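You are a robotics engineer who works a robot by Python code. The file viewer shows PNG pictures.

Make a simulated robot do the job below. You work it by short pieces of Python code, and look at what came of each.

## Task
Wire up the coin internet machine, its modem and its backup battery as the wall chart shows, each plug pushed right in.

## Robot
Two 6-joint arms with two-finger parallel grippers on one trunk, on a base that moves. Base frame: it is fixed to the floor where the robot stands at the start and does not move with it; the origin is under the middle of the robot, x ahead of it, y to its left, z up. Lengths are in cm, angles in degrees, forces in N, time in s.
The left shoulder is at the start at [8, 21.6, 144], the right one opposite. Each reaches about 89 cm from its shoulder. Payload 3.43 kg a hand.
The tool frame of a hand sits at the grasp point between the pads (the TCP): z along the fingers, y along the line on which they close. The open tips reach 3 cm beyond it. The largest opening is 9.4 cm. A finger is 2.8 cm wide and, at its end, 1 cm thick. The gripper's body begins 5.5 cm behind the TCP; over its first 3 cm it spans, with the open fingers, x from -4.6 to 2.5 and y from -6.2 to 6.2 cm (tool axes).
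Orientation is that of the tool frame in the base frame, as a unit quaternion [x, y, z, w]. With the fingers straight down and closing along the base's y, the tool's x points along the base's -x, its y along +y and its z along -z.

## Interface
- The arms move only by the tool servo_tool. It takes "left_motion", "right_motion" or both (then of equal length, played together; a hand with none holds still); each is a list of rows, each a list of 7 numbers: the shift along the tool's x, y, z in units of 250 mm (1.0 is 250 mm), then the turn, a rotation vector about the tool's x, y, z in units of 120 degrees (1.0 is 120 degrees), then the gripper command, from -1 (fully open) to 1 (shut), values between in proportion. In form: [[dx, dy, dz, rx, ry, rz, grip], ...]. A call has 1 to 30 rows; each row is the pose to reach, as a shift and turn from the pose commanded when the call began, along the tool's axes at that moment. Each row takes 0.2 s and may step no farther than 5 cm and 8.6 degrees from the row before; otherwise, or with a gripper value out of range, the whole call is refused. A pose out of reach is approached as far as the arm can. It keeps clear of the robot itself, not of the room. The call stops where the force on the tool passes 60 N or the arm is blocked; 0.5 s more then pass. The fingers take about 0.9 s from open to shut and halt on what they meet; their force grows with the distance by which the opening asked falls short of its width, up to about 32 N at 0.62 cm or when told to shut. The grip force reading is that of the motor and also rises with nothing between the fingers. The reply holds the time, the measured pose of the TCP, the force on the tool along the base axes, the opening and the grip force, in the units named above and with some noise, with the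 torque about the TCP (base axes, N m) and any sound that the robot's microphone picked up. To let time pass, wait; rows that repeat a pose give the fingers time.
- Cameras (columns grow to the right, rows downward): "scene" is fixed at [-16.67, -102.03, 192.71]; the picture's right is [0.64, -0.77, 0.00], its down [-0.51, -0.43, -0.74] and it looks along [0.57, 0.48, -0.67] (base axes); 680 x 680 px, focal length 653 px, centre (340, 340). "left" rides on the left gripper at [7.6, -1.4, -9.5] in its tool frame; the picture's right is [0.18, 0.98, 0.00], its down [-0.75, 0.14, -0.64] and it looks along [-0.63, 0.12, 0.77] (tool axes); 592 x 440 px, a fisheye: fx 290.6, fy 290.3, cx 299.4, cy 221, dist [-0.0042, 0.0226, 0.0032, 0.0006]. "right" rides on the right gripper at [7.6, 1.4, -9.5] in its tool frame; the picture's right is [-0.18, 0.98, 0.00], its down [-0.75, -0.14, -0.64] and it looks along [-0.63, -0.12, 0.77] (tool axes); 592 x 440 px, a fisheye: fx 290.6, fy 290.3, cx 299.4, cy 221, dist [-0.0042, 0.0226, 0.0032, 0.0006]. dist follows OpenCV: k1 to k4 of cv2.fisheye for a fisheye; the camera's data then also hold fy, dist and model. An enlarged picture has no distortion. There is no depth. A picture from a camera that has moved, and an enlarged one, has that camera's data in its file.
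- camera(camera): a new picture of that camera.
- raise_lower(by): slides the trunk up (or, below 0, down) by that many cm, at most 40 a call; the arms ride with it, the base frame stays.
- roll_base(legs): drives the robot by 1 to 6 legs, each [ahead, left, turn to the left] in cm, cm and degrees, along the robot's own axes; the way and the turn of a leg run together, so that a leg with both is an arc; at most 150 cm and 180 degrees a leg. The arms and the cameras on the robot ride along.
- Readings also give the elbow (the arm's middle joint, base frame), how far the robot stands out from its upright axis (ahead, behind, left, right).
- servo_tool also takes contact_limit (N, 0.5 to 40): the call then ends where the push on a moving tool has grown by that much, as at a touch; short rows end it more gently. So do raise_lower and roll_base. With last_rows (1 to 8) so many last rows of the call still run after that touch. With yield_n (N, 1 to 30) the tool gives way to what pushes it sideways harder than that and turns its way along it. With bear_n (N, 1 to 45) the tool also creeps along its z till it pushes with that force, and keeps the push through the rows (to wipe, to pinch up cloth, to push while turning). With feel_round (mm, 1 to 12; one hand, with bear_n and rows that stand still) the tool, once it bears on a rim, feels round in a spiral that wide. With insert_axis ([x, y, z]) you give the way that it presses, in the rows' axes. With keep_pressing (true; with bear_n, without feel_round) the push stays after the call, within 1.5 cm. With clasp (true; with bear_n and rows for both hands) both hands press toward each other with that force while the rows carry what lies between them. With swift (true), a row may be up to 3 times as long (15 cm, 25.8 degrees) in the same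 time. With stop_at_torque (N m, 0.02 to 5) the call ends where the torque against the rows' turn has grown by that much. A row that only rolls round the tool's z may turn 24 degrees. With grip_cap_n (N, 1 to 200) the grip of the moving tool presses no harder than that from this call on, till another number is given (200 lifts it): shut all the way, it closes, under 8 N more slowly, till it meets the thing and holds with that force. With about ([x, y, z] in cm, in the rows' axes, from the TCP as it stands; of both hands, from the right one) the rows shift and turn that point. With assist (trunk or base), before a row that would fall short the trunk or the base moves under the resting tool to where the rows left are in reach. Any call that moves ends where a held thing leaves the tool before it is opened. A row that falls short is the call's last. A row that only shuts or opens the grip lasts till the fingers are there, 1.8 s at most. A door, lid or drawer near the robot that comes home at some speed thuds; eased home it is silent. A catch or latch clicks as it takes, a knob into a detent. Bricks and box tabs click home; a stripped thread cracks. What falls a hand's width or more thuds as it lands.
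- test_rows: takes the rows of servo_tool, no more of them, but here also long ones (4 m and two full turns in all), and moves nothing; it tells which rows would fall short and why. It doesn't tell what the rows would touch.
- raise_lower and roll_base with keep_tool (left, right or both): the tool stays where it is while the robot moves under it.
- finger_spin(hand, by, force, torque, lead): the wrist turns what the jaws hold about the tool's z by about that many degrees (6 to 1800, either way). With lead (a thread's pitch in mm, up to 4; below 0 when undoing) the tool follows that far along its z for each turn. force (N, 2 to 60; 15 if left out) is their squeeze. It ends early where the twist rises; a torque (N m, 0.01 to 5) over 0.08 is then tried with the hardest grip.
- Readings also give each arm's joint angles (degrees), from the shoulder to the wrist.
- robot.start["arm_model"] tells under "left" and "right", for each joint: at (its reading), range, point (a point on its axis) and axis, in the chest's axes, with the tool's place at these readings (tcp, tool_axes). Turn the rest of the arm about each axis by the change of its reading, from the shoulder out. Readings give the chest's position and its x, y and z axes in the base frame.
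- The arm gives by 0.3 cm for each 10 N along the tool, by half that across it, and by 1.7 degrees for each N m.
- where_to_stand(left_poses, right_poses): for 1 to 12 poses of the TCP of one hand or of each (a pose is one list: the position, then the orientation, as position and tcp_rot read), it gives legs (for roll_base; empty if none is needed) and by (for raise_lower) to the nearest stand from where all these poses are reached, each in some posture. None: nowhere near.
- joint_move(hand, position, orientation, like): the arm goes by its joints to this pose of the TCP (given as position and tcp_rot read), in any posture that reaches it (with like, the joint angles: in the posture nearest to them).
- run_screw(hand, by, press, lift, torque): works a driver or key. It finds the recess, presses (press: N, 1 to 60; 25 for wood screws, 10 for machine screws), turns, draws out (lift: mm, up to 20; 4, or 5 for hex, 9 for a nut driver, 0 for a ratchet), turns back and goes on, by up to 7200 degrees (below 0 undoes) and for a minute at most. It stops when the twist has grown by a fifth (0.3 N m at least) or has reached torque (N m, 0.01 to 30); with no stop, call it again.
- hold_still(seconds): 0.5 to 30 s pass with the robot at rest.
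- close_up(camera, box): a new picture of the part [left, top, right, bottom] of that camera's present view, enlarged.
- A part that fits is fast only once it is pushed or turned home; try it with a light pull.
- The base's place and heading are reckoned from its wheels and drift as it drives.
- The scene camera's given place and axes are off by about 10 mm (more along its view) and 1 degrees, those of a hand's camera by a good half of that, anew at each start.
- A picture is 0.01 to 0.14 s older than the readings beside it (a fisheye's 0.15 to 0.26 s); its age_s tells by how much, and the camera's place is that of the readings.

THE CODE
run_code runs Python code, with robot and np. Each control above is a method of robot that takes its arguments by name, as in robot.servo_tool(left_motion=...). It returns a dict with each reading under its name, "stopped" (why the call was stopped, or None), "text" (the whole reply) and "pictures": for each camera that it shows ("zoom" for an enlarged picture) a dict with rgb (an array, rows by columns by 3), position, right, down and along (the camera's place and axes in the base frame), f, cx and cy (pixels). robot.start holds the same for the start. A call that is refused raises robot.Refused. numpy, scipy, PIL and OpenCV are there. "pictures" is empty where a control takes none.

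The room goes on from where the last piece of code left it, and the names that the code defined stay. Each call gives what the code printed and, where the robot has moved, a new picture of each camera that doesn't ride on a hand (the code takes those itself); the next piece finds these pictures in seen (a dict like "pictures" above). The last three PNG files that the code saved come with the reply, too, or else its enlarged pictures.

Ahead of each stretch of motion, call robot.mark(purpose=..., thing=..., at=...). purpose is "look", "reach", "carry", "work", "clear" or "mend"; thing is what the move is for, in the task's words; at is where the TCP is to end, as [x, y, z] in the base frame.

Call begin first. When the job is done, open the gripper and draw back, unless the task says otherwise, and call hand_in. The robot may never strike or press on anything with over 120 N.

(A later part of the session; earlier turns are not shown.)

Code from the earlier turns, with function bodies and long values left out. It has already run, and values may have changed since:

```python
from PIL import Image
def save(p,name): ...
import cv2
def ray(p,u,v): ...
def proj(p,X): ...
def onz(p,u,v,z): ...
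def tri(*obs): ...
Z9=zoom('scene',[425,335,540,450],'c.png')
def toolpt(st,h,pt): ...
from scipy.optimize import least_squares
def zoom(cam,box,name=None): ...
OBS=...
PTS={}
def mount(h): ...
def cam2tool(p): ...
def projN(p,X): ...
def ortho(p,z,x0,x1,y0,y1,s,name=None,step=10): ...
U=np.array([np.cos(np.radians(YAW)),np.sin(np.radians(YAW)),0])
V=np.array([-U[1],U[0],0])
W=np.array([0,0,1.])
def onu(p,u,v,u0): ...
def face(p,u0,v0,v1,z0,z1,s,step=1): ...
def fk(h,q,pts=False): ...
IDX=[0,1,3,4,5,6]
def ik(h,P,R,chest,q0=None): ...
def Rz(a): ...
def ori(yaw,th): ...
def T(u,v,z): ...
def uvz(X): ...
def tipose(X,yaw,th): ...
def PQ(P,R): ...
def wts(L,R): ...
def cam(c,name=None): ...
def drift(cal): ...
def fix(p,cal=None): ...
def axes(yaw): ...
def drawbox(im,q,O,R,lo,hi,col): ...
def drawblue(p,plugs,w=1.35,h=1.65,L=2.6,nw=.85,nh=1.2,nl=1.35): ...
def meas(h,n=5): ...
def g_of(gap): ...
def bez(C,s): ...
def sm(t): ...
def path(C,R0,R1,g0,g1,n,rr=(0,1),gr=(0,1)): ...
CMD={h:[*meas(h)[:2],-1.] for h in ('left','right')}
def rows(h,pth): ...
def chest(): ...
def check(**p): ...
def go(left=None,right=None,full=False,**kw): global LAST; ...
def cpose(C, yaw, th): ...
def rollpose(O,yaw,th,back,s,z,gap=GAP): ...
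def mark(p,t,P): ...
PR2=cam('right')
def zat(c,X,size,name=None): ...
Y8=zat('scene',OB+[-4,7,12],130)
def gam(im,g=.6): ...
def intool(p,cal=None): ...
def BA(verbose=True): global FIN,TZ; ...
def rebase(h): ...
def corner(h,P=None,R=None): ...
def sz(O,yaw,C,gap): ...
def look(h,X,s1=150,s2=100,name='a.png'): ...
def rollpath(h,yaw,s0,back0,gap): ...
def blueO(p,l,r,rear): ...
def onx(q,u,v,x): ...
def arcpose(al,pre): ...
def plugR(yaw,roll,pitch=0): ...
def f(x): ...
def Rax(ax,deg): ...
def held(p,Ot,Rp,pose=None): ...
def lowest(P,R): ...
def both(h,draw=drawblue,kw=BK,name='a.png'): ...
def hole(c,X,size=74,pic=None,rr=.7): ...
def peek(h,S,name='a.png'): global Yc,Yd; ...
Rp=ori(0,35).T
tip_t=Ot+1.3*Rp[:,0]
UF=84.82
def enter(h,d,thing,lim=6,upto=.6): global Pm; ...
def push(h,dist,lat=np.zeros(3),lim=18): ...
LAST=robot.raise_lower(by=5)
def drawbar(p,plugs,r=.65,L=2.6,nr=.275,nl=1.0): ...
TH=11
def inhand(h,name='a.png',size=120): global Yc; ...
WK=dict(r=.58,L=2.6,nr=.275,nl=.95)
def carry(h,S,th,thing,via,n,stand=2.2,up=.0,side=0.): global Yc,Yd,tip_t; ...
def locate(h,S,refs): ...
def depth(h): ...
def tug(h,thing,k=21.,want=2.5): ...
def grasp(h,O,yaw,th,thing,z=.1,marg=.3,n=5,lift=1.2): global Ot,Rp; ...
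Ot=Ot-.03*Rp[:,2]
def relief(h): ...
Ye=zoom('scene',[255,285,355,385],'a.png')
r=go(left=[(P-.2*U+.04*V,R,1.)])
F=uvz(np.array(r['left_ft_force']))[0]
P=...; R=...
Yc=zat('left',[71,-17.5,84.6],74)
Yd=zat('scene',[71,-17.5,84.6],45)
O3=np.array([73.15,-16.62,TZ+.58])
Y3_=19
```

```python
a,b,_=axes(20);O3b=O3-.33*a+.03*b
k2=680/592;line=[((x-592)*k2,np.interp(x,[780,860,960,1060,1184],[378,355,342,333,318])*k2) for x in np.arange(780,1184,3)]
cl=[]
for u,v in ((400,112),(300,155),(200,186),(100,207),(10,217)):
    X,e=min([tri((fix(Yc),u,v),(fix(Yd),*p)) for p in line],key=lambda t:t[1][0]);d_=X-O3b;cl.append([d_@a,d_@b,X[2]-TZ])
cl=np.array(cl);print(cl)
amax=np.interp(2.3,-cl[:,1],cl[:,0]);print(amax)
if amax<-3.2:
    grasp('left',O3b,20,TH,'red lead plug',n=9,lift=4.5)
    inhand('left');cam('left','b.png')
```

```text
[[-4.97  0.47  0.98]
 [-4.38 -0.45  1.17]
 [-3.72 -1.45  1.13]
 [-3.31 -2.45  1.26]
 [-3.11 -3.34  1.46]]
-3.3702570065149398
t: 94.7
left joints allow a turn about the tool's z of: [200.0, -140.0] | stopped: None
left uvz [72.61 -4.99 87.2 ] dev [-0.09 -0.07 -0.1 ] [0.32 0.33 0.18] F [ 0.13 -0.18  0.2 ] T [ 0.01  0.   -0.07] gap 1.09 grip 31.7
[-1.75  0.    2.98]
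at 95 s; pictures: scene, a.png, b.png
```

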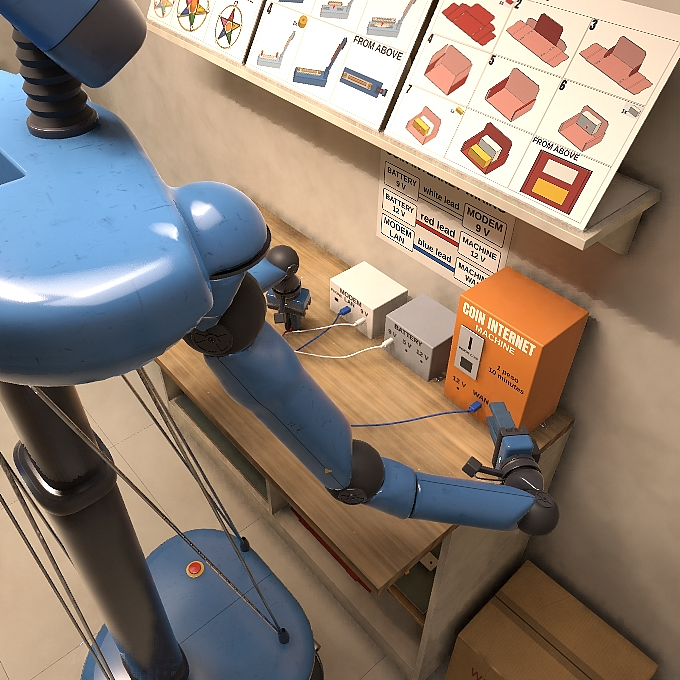

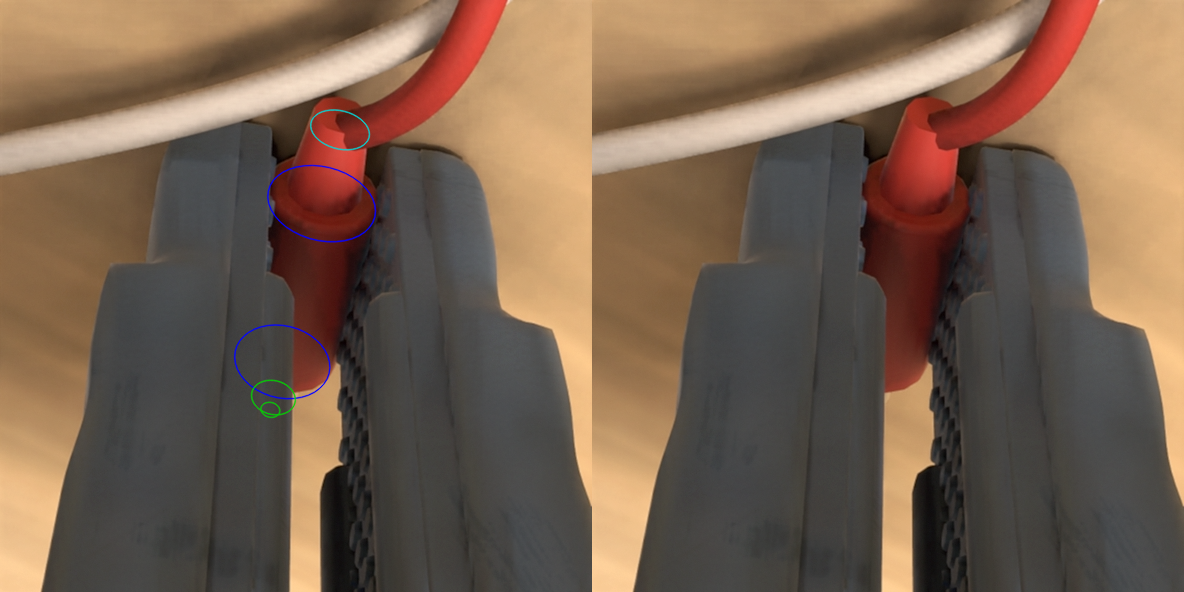

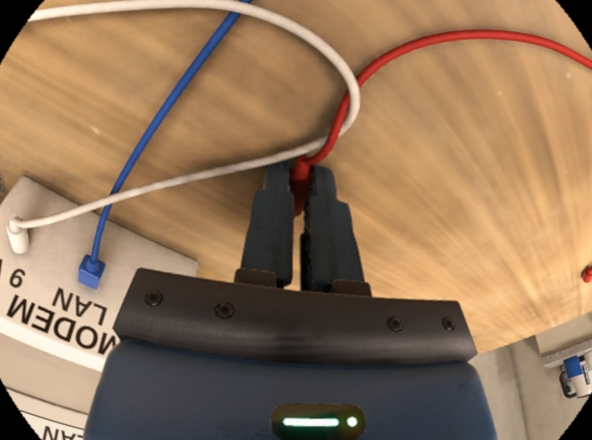

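```python
Ot=Ot-.16*Rp[:,0]+.0*Rp[:,2]
carry('left','B12',TH,'red lead plug to battery 12 V',lambda P,Pw:[P+17*W,Pw-12*U+10*W+2*V],24)
d=locate('left','B12',['B5','K12']);zoom('scene',[260,270,440,450],'c.png');
```

```text
[[ 72.   72.   71.9  71.9  71.8  71.7  71.5  71.3  71.1  70.9  70.8  70.9
   71.   71.3  71.8  72.4  73.3  74.3  75.3  76.4  77.4  78.1  78.6  78.8]
 [ -5.3  -5.3  -5.4  -5.7  -6.2  -7.2  -8.6 -10.5 -12.7 -15.2 -17.8 -20.5
  -23.2 -25.9 -28.4 -30.7 -32.7 -34.3 -35.5 -36.2 -36.7 -36.9 -37.1 -37.1]
 [ 84.2  84.9  85.9  87.2  88.8  90.5  92.1  93.6  94.7  95.6  96.1  96.3
   96.2  95.9  95.3  94.5  93.6  92.5  91.4  90.4  89.5  88.9  88.5  88.3]]
left qmin [ -35.    7.   57.   -7. -110.   30.] qmax [ -2.  35. 108.  -6. -82.  38.] err 0.0 step 2.8 2.2
every row is in reach
t: 100.0
left joints allow a turn about the tool's z of: [200.0, -130.0] | stopped: None
left uvz [ 79.71 -37.06  91.72] dev [0.16 0.03 0.2 ] [ 0.34 -0.32  0.23] F [ 0.33 -0.14 -0.9 ] T [-0.   -0.04  0.04] gap 1.09 grip 32.0
Traceback (most recent call last):
  File "code62", line 3, in <module>
    d=locate('left','B12',['B5','K12']);zoom('scene',[260,270,440,450],'c.png');
  File "code49", line 4, in locate
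    o=hole(h,PTS[n],rr=1.3 if n in('PHONE','AER') else .8);OBS[n].append(o);c,d=ray(fix(o[0]),*o[1:]);M=np.eye(3)-np.outer(d,d);A+=M;b_+=M@(c-PTS[n])
  File "code35", line 7, in hole
    i=min([j for j in range(1,n) if stt[j,4]>40 and max(stt[j,2:4])<3*rad],key=lambda j:np.linalg.norm(cen[j]-uv))
ValueError: min() iterable argument is empty
at 100 s; pictures: scene, a.png, b.png
```

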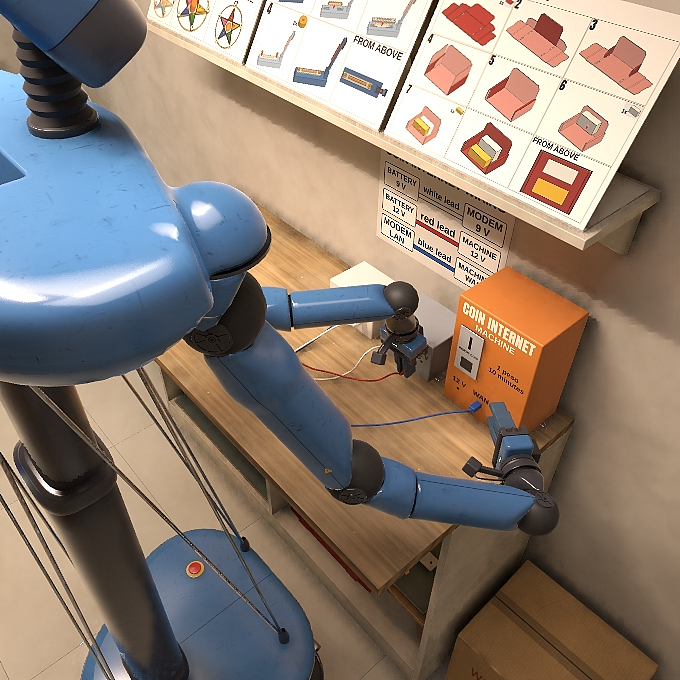

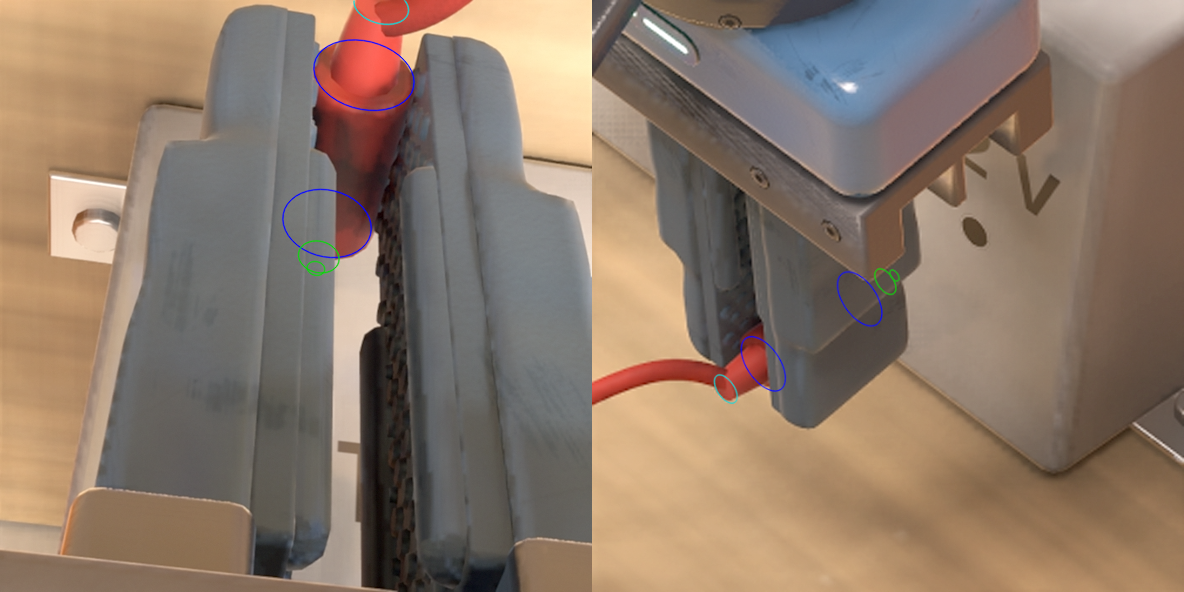

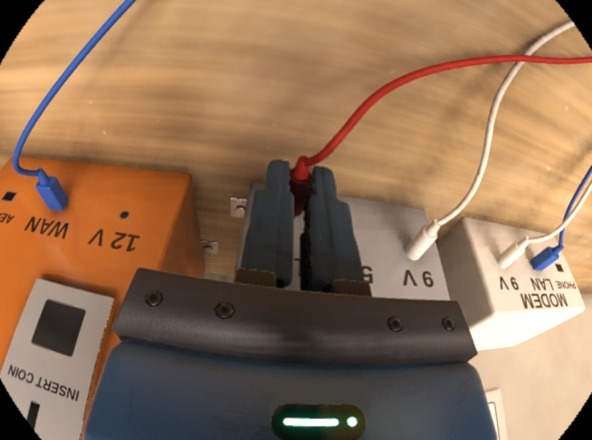

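```python
d=locate('left','B12',['K12'])
X=onu(*OBS['K12'][-1],UF)+(PTS['B12']-PTS['K12']);Pc,Rc=cam2tool(OBS['K12'][-1][0]);d2=X-(Pc+Rc@tip_t);print(uvz(d2),uvz(PTS['B12']-PTS['K12']))
print(uvz(onu(Yd,(974-592)*k2,232*k2,UF)),uvz(onu(Z9,194,316,UF)))
zoom('scene',[260,270,440,450],'c.png');
```

```text
hole px [318.5 292.1] pred [322.8 300.6] size [70 47] -> uvz [ 84.82 -48.18  88.83] was [ 84.81 -48.09  88.95]
shift [-0.07 -0.04 -0.06] tip to socket [ 2.13 -0.16 -0.13] by readings [ 2.11 -0.08 -0.14]
[ 2.21 -0.21 -0.19] [ 0.02 11.   -0.02]
[ 84.82 -37.11  88.94] [ 84.82 -48.06  88.89]
at 100 s; pictures: c.png
```

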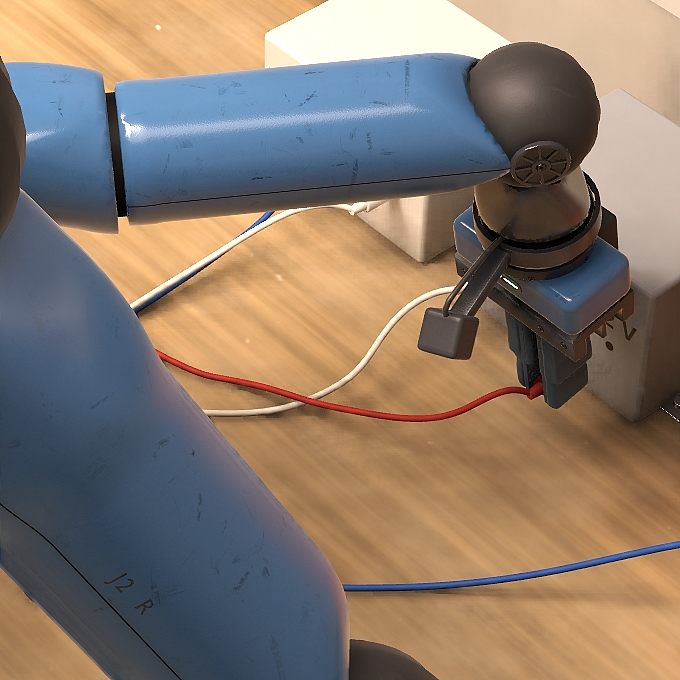

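```python
d=T(2.15,-.11,-.11)
r=enter('left',d,'red lead plug into battery 12 V',upto=.45,lim=7)
if not r['stopped'] and depth('left')>.25: r=push('left',1.35,lat=relief('left'),lim=20)
peek('left','B12')
```

```text
t: 102.5
left joints allow a turn about the tool's z of: [200.0, -130.0] | stopped: None
left uvz [ 82.03 -37.25  91.55] dev [-0.19 -0.11  0.01] [-0.04  0.14  0.05] F [-3.61  0.89  0.5 ] T [0.04 0.09 0.02] gap 1.09 grip 32.5
tip depth [ 0.25 -0.07 -0.14]
t: 105.3
left joints allow a turn about the tool's z of: [200.0, -140.0]
heard: snap | stopped: None
left uvz [ 82.74 -37.26  91.55] dev [-0.84 -0.13 -0.  ] [ 0.16  0.93 -0.17] F [-16.17   1.31   1.5 ] T [0.07 0.35 0.  ] gap 1.09 grip 32.3
tip depth [ 1.15  0.04 -0.06]
at 105 s; pictures: scene, a.png
```

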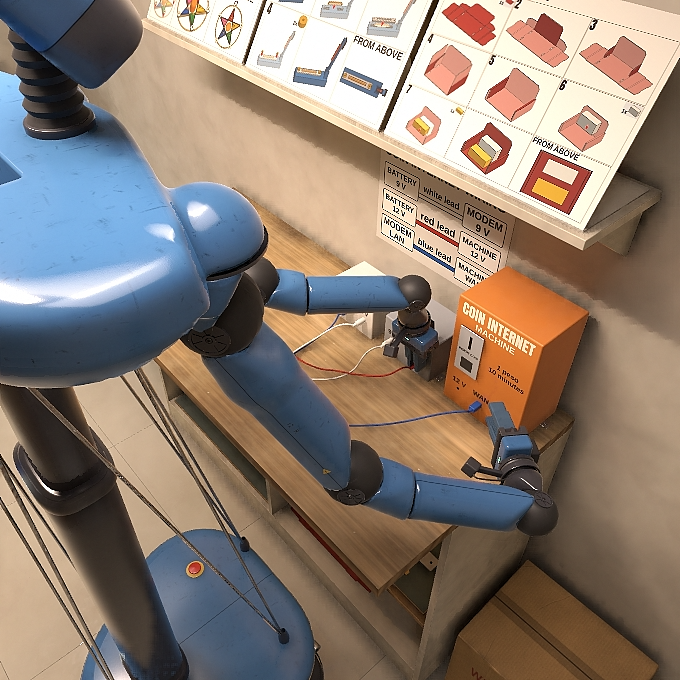

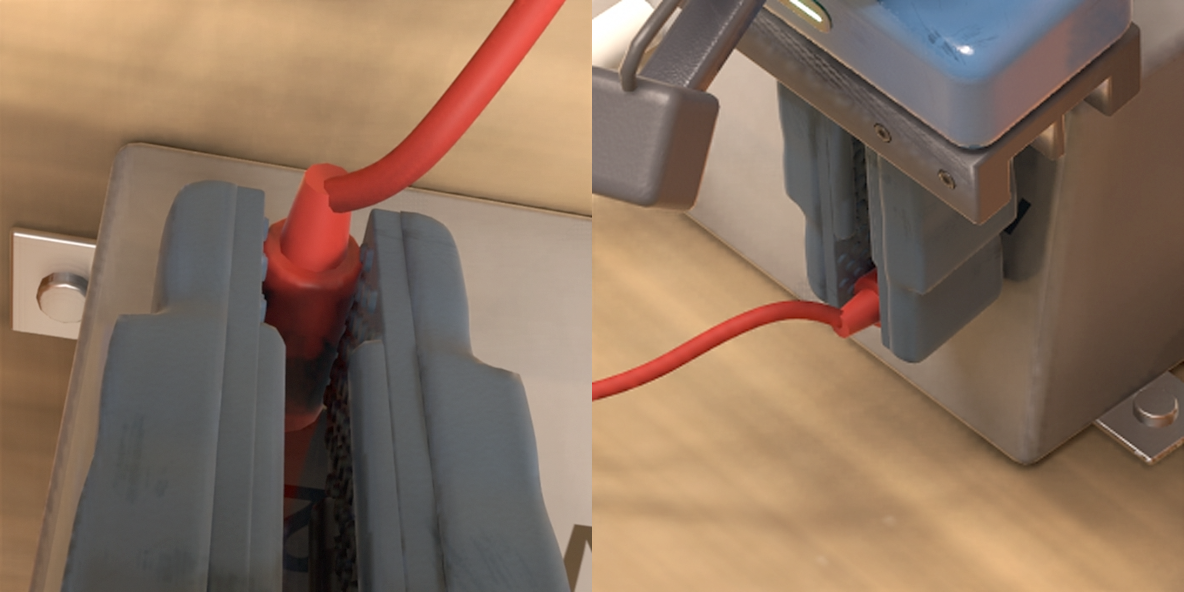

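```python
F,mv=tug('left','red lead plug',k=17,want=3)
if F>1 and mv>-.25:
    P,R,g=CMD['left'];P=P+F/18*U;go_=g_of(2.8)
    Ph,Rh=cpose(T(60,0,TZ+9),65,24)
    pl=[(P,R,1.),(P,R,go_)]+path([P,P+8*W-1.5*U,Ph+4*U+2*W-10*V,Ph],R,Rh,go_,go_,19,rr=(.2,1))
    check(left=pl);assert 'every row' in robot.test_rows(left_motion=rows('left',pl))['text']
    mark('reach','red lead, second plug',Ph);go(left=pl);rebase('left')
    PL7=cam('left','a.png');zat('scene',PTS['B12']-2*U,56,'b.png');ortho(PL7,TZ+.5,40,85,-35,25,14,'c.png',5)
```

```text
t: 106.0
left joints allow a turn about the tool's z of: [200.0, -130.0] | stopped: None
left uvz [ 82.64 -37.25  91.58] dev [ 0.2  -0.14  0.06] [-0.29 -0.19 -0.09] F [4.73 0.83 0.4 ] T [ 0.04 -0.07  0.01] gap 1.09 grip 31.8
pull 4.727077214458598 moved -0.18644640207837596
left qmin [ -33.   -9.   45.  -25. -109.   31.] qmax [ -4.  41. 123.  -6. -77.  70.] err 0.0 step 3.6 7.4
every row is in reach
t: 111.0
left joints allow a turn about the tool's z of: [240.0, -100.0] | stopped: None
left uvz [60.1   0.09 96.2 ] dev [ 0.09  0.07 -0.09] [-0.37 -0.16 -0.19] F [-0.35  0.24  0.2 ] T [-0.02 -0.01  0.01] gap 2.83 grip 0.1
at 111 s; pictures: scene, a.png, b.png, c.png
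```

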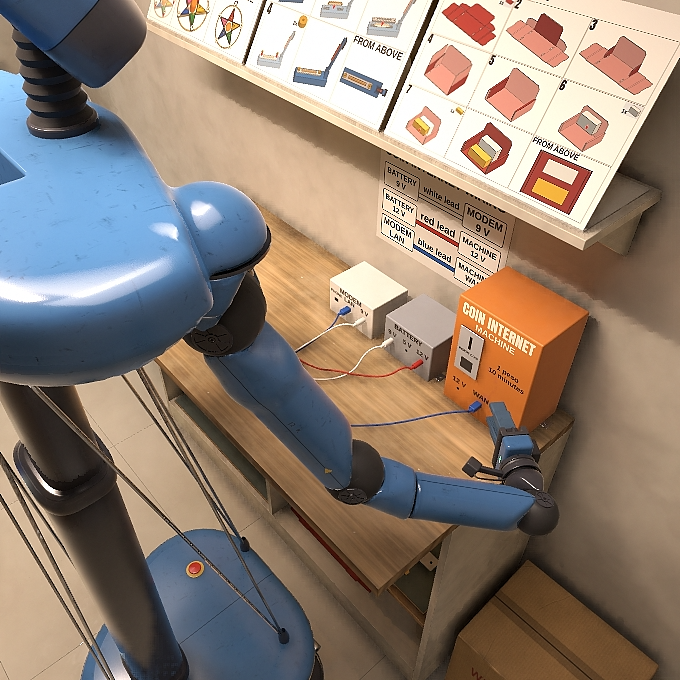

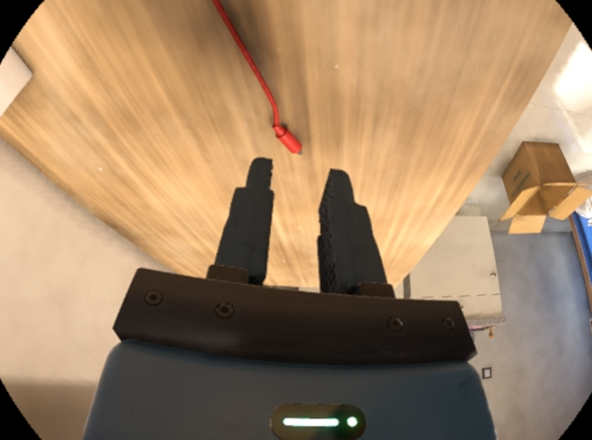

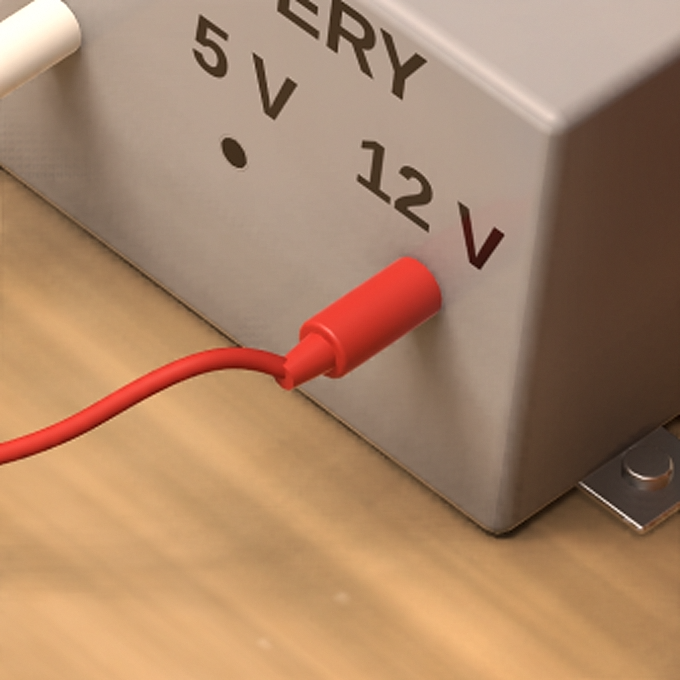

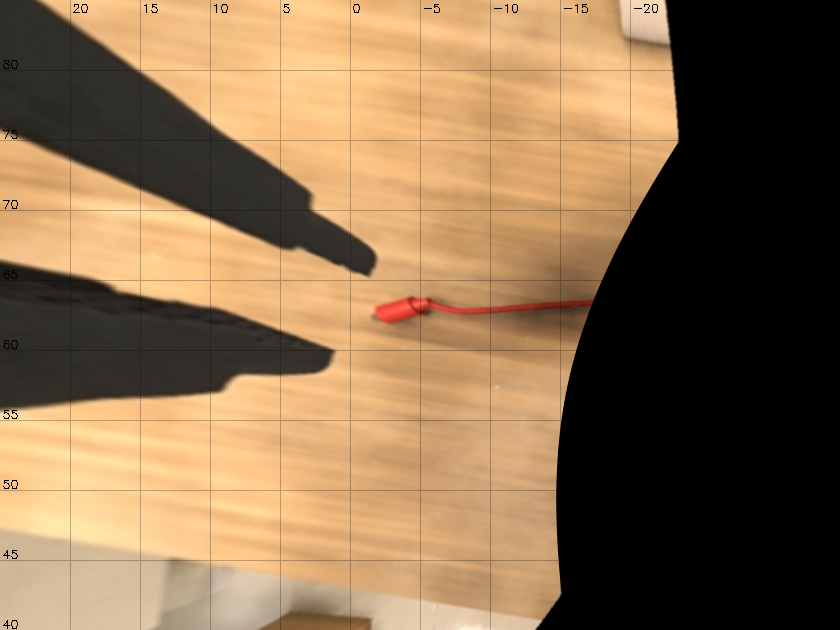

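```python
Yc=zat('left',[62.9,-3.7,84.6],74);O4=np.array([62.52,-2.5,TZ+.58]);Y4_=106
Image.fromarray(np.hstack([drawbar(Yc,[(O4,Rz(Y4_))],**WK),Yc['rgb']])).save('a.png')
P,R=cam2tool(PR2)
for uv in ((491,355),(524,338)):
    o,d_=ray(fix(Y8),*uv);o=R.T@(o-P);d_=R.T@d_;print('connector',o+d_*(-4.6-o[0])/d_[0])
for z in (.1,2.5,5):
    q,e=ik('left',*cpose(np.r_[O4[:2],TZ+z]-2.8*axes(Y4_)[0],Y4_,21),chest(),LAST['left_joint angles']);print(z,q[IDX].round(0),round(e,2))
for dz in (0,-3,-6,-8):
    cp,cR=chest();q,e=ik('left',*cpose(PTS['K12']-2.0*U-.5*W,-10,21),(cp+[0,0,dz],cR));print(dz,q[IDX].round(0),round(e,2))
rebase('right');print(uvz(CMD['right'][0]),LAST['right_elbow'])
```

```text
connector [-4.6  -4.79 -8.61]
connector [-4.6  -1.23 -5.97]
0.1 [   8.    3.   95.  -21. -103.  104.] 0.0
2.5 [   8.    3.   99.  -21. -107.  103.] 0.0
5 [   8.    3.  103.  -21. -111.  101.] 0.0
0 [-43.  57.  12. -17. -53.  50.] 1.29
-3 [-43.  60.  12. -17. -57.  49.] 0.26
-6 [-43.  54.  31. -15. -69.  46.] 0.0
-8 [-43.  52.  37. -15. -74.  45.] 0.0
[ 76.33 -64.2   98.58] [31.26, -66.66, 109.75]
at 111 s; pictures: a.png
```

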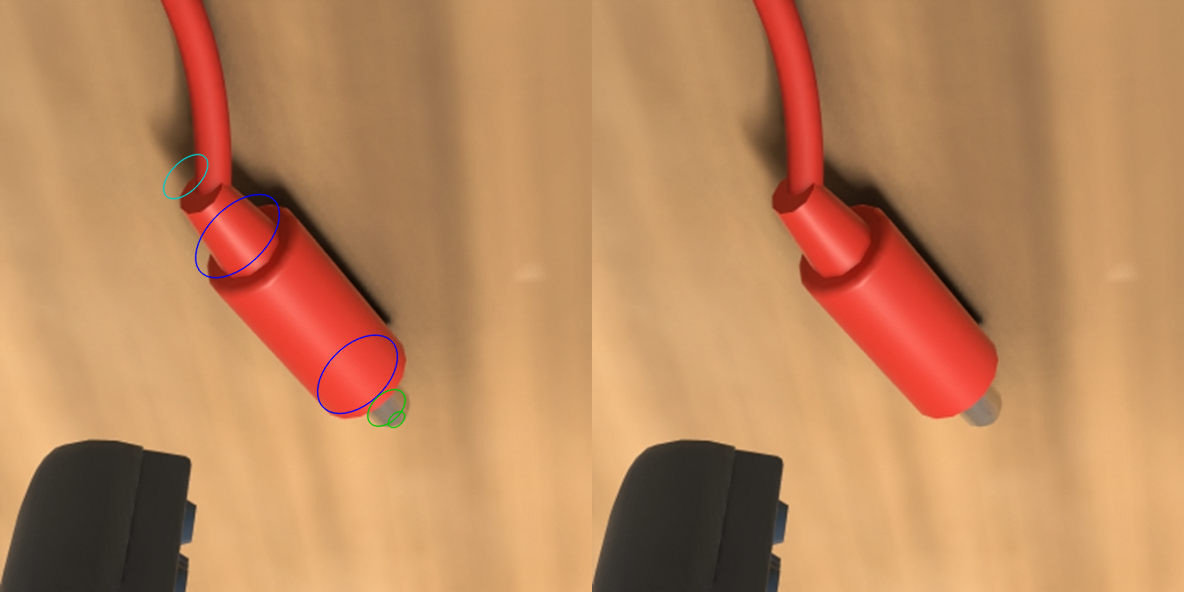

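```python
Yp=Yc;a,b,_=axes(Y4_);TH=25
Ph,Rh=cpose(np.r_[O4[:2],TZ+2.6]-2.65*a,Y4_,23)
P,R,g=CMD['left'];pl=path([P,Ph+2.5*W,Ph],R,Rh,g,g,9)
assert 'every row' in robot.test_rows(left_motion=rows('left',pl))['text']
mark('reach','red lead, second plug',Ph);go(left=pl);rebase('left')
Yc=zat('left',[62.9,-3.7,84.6],80)
Image.fromarray(np.hstack([drawbar(Yc,[(O4,Rz(Y4_))],**WK),Yc['rgb']])).save('a.png')
```

```text
t: 113.1
left joints allow a turn about the tool's z of: [270.0, -70.0] | stopped: None
left uvz [63.08  6.1  89.63] dev [-0.06  0.02 -0.26] [-0.23  0.19 -0.37] F [-0.01 -0.51  0.1 ] T [-0.03  0.    0.02] gap 2.83 grip 0.0
at 113 s; pictures: scene, a.png
```

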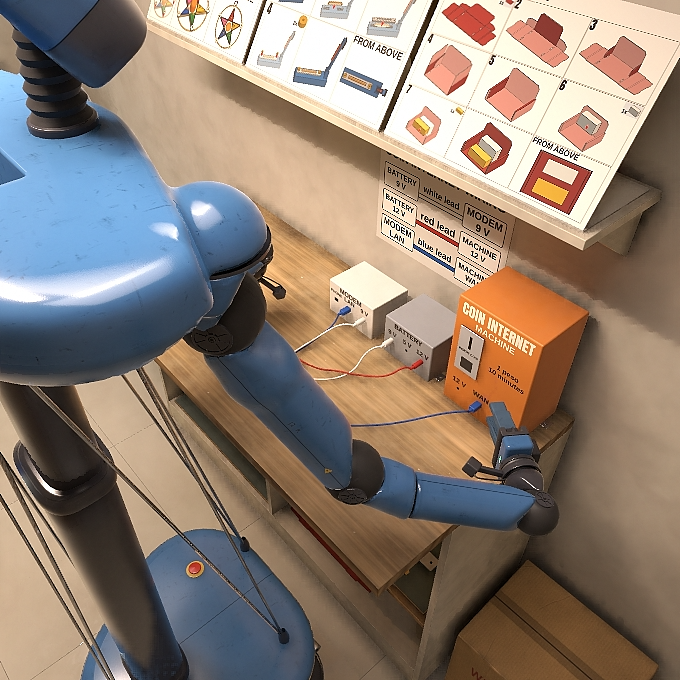

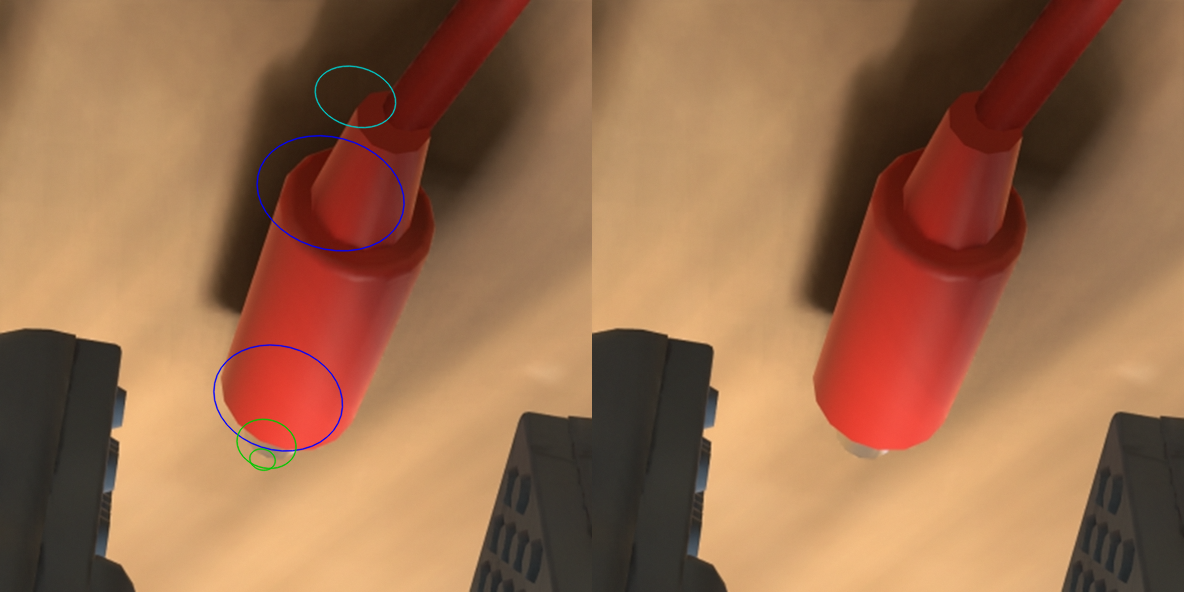

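```python
qs=[fix(Yp),fix(Yc)];ob=[[(204,196),(249,247),(365,378),(392,408)],[(395,121),(358,213),(288,396),(275,436)]]
def f(x):
    R=plugR(x[3],0,x[4]);xs=[-x[8]-x[9],-x[8],0,.72];r=[]
    for i in (0,1):
        for s_,uv in zip(xs,ob[i]): r+=list((proj(qs[i],x[:3]+s_*R[:,0]+(x[5:8] if i==0 else 0))-uv)/2.5)
    return np.r_[r,x[5:8]/.15,(x[2]-TZ-.56)/.08,(x[8]-2.58)/.04,(x[9]-1.0)/.04]
s=least_squares(f,[*O4,103,4,0,0,0,2.58,1.0]);print(s.x,s.fun)
```

```text
[ 62.45  -2.6   84.59 103.17   4.46  -0.02   0.11   0.05   2.61   1.02] [-0.56 -1.28  1.11  0.87 -0.48 -0.18 -0.16  0.56 -0.9   1.05  0.61 -0.74
  0.79 -0.66 -0.43  0.25 -0.13  0.75  0.35  0.36  0.72  0.41]
at 113 s; pictures: none, as the robot has not moved
```

```python
O4=s.x[:3]-(cam2tool(Yc)[0]-CMD['left'][0]);Y4_=s.x[3]
grasp('left',O4,Y4_,20.5,'red lead, second plug',marg=.29)
Rp=ori(0,25).T;inhand('left')
```

```text
t: 114.8
left joints allow a turn about the tool's z of: [270.0, -70.0] | stopped: None
left uvz [62.87  5.78 87.46] dev [-0.07 -0.14  0.08] [ 0.27 -0.15  0.17] F [ 0.33 -0.14  0.1 ] T [ 0.02 -0.03  0.03] gap 1.12 grip 32.6
[-1.39  0.    3.59]
at 115 s; pictures: scene, a.png
```

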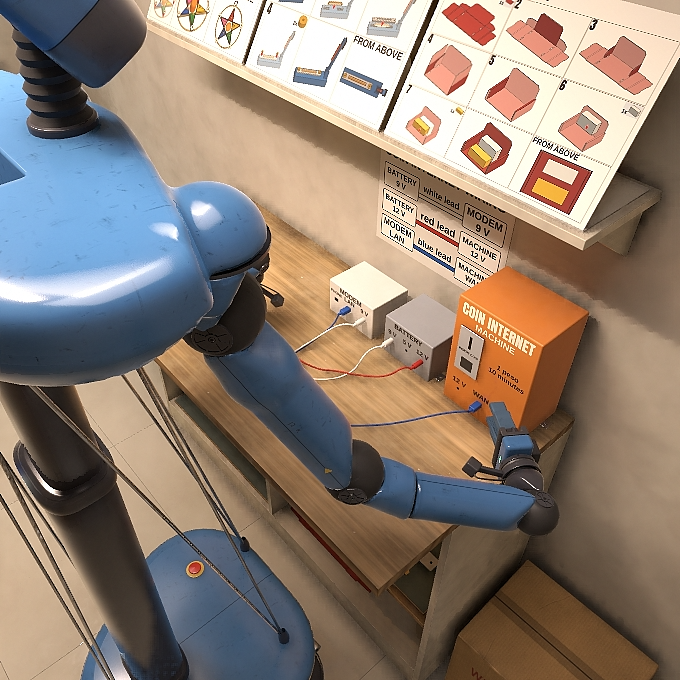

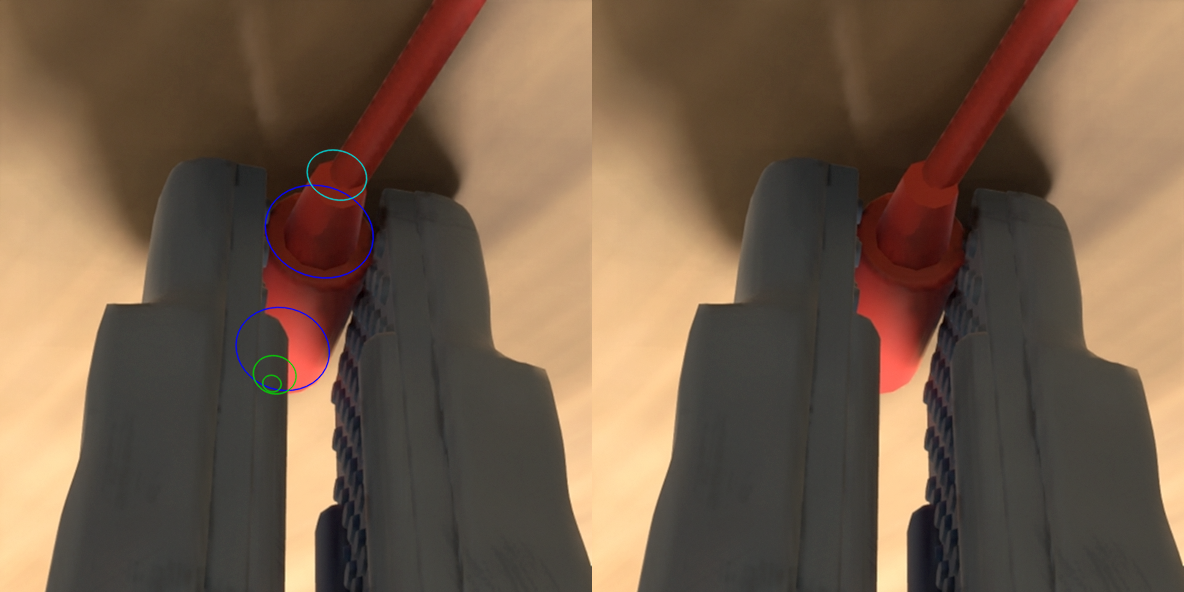

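```python
Ot=Ot+.03*Rp[:,2]+.03*Rp[:,0];Rp=ori(0,25.8).T;tip_t=Ot+.95*Rp[:,0]
Rw=Rz(-10)@Rp.T;Pw=PTS['K12']-2.3*U-Rw@tip_t;Pu=Pw+6*W
P,R,g=CMD['left'];pl=path([P,P+7*W+2*U-3*V,Pu-10*U+1*W+8*V,Pu],R,Rw,1,1,24,rr=(.04,.95))
print(np.array([uvz(corner('left',*x[:2])) for x in pl]).T.round(1));check(left=pl)
assert 'every row' in robot.test_rows(left_motion=rows('left',pl))['text']
mark('carry','red lead plug to machine 12 V',Pw);r=go(left=pl)
if not r['stopped'] and np.linalg.norm(r['left_ft_force'])<3:
    LAST=robot.raise_lower(by=-6);print(LAST['stopped'],LAST['left_ft_force'],LAST['right_ft_force'])
rebase('left');rebase('right')
Yc=zat('left',PTS['K12']-1.5*U,130);Yd=zat('scene',PTS['K12']-2.5*U,60);both('left',drawbar,WK);cam('left','b.png')
Yr=zat('right',PTS['K12']-3*U,110);Image.fromarray(np.hstack([drawbar(Yr,held(Yr,Ot,Rp,CMD['left'][:2]),**WK),np.pad(cam('right')['rgb'],((0,152),(0,0),(0,0)))])).save('c.png')
```

```text
[[ 63.   63.2  63.5  63.8  64.2  64.7  65.1  65.6  66.2  66.8  67.5  68.2
   69.   69.9  70.8  71.7  72.7  73.8  74.9  76.   77.1  77.9  78.6  78.8]
 [  5.6   5.1   4.1   2.5   0.5  -1.9  -4.6  -7.6 -10.9 -14.2 -17.7 -21.3
  -24.8 -28.3 -31.6 -34.8 -37.8 -40.5 -42.8 -44.8 -46.3 -47.3 -47.9 -48.1]
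 [ 84.4  85.1  85.9  86.8  87.7  88.6  89.3  90.1  90.8  91.4  92.   92.5
   92.9  93.3  93.7  93.9  94.2  94.3  94.4  94.4  94.4  94.3  94.3  94.3]]
left qmin [ -47.    1.   54.  -25. -110.   48.] qmax [  7.  41. 106. -19. -77. 102.] err 0.0 step 3.7 7.8
every row is in reach
t: 120.1
left joints allow a turn about the tool's z of: [220.0, -120.0] | stopped: None
left uvz [ 78.77 -48.16  97.72] dev [ 0.06 -0.08  0.18] [-0.17  0.31  0.07] F [0.59 0.1  0.4 ] T [ 0.    0.   -0.03] gap 1.11 grip 32.2
None [0.0, 0.0, 0.2] [-0.1, 1.1, 0.1]
at 121 s; pictures: scene, a.png, b.png, c.png
```

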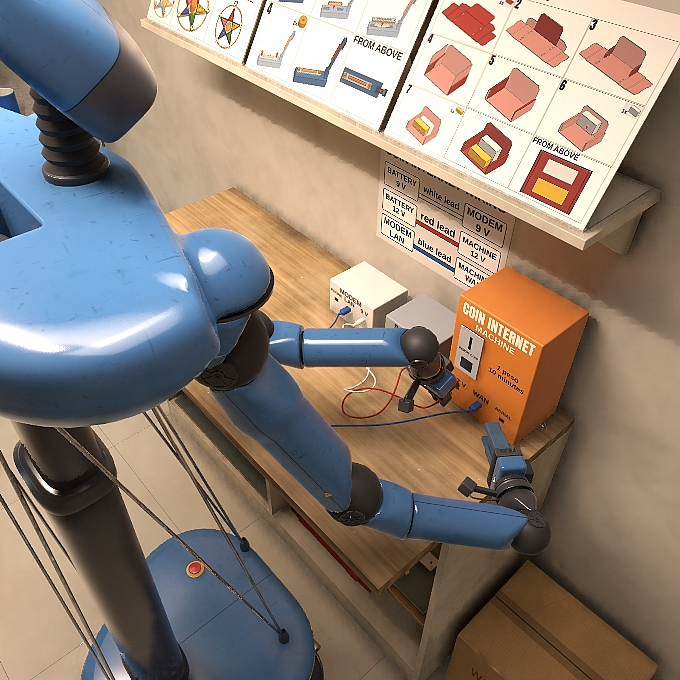

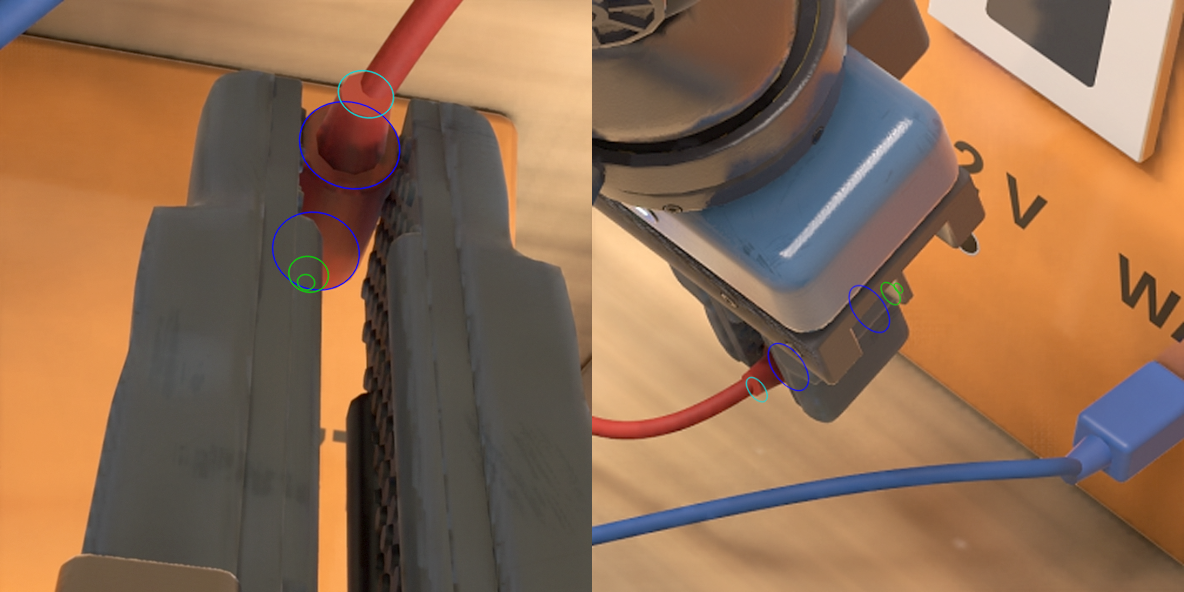

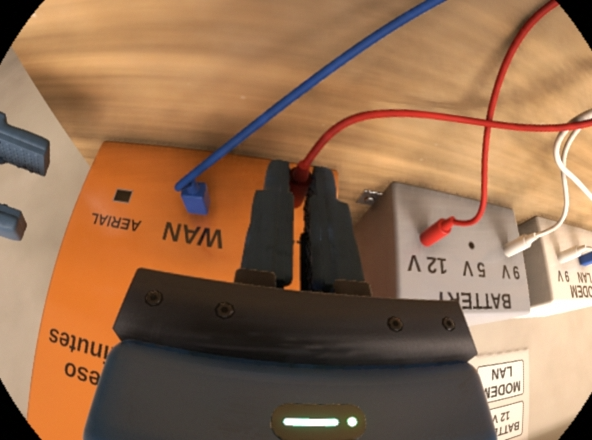

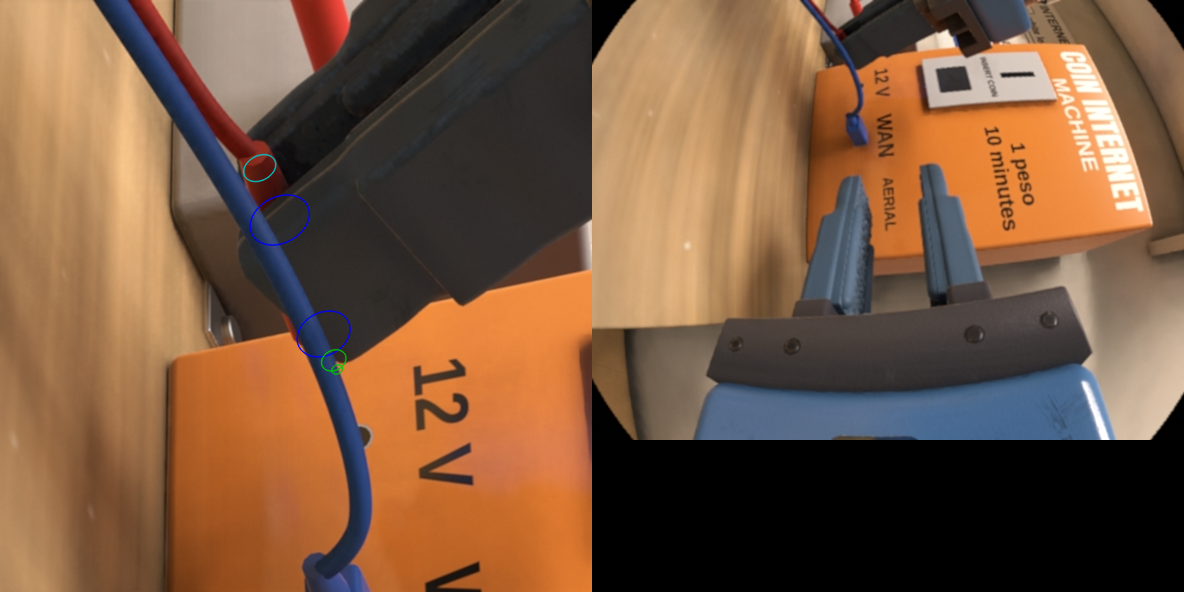

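```python
d=locate('left','K12',['AER','B5'])
P,R,g=CMD['left'];check(left=[(P+d+x*U,R,1.) for x in (0,1,1.9)])
```

```text
hole px [324.  295.3] pred [328.1 308. ] size [142  82] -> uvz [ 84.82 -60.17  88.78] was [ 84.81 -60.06  88.94]
hole px [266.4 273. ] pred [263.2 279.3] size [44 44] -> uvz [ 84.82 -32.23  88.84] was [ 84.86 -32.27  88.92]
shift [-0.11 -0.03 -0.08] tip to socket [ 2.19 -0.02 -0.16] by readings [ 2.34  0.07 -0.17]
left qmin [-45.  45.  39. -18. -74.  47.] qmax [-44.  49.  47. -18. -69.  47.] err 0.0 step 2.2 0.0
every row is in reach
at 121 s; pictures: scene, 445_zoom.png, 447_zoom.png
```

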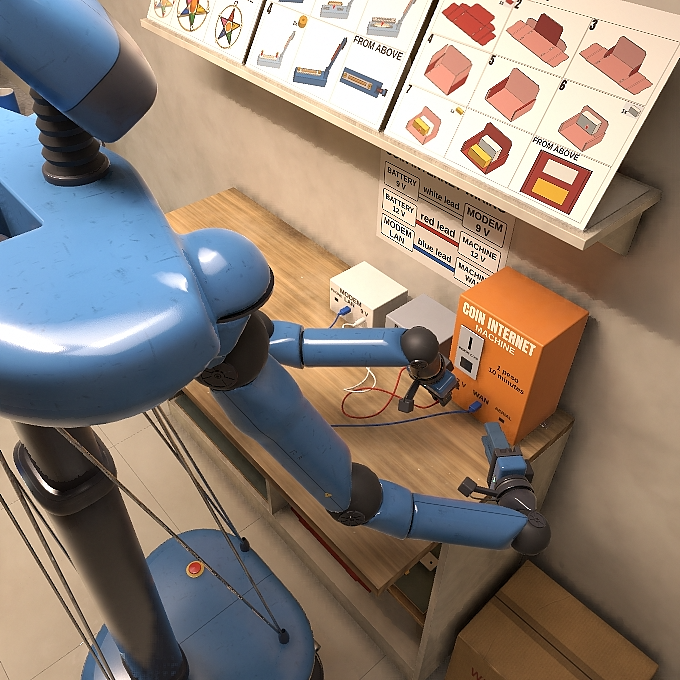

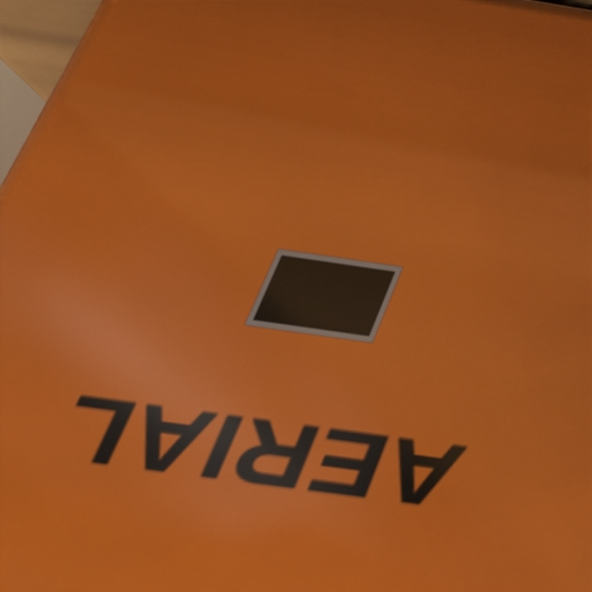

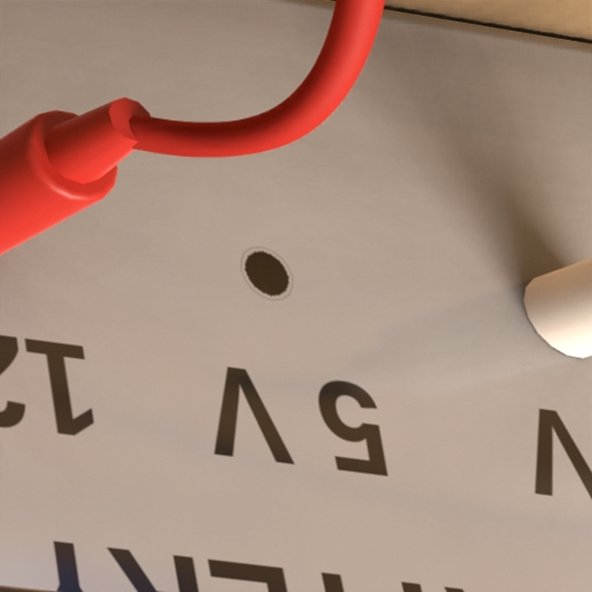

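```python
d=T(2.24,.0,-.13)
r=enter('left',d,'red lead plug into machine 12 V',upto=.45,lim=7)
if not r['stopped'] and depth('left')>.25: r=push('left',1.35,lat=relief('left'),lim=20)
peek('left','K12');zat('right',PTS['K12']-2*U+4*W,150,'b.png');
```

```text
t: 123.5
left joints allow a turn about the tool's z of: [220.0, -120.0] | stopped: None
left uvz [ 81.31 -48.25  91.63] dev [-0.06 -0.1   0.03] [-0.07 -0.   -0.15] F [-3.15 -1.16  1.7 ] T [-0.05  0.   -0.08] gap 1.11 grip 32.3
tip depth [ 0.34  0.1  -0.02]
t: 125.6
left joints allow a turn about the tool's z of: [220.0, -120.0]
heard: snap | stopped: None
left uvz [ 82.04 -48.25  91.57] dev [-0.68 -0.07 -0.07] [ 0.12  0.32 -0.36] F [-10.24  -0.08   1.5 ] T [-0.02  0.25 -0.01] gap 1.11 grip 32.4
tip depth [ 1.17  0.01 -0.08]
Traceback (most recent call last):
  File "code72", line 4, in <module>
    peek('left','K12');zat('right',PTS['K12']-2*U+4*W,150,'b.png');
                       ~~~^^^^^^^^^^^^^^^^^^^^^^^^^^^^^^^^^^^^^^^^
  File "code20", line 7, in zat
    uv=proj(fix(cam(c)),X);return zoom(c,[uv[0]-size/2,uv[1]-size/2,uv[0]+size/2,uv[1]+size/2],name)
                                  ~~~~^^^^^^^^^^^^^^^^^^^^^^^^^^^^^^^^^^^^^^^^^^^^^^^^^^^^^^^^^^^^^^
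  File "code7", line 3, in zoom
    p=robot.close_up(camera=cam,box=[int(round(b)) for b in box])['pictures']['zoom']; p['cam']=cam
      ~~~~~~~~~~~~~~^^^^^^^^^^^^^^^^^^^^^^^^^^^^^^^^^^^^^^^^^^^^^
Refused: -7 is not a number from 0 to 440
at 126 s; pictures: scene, a.png
```

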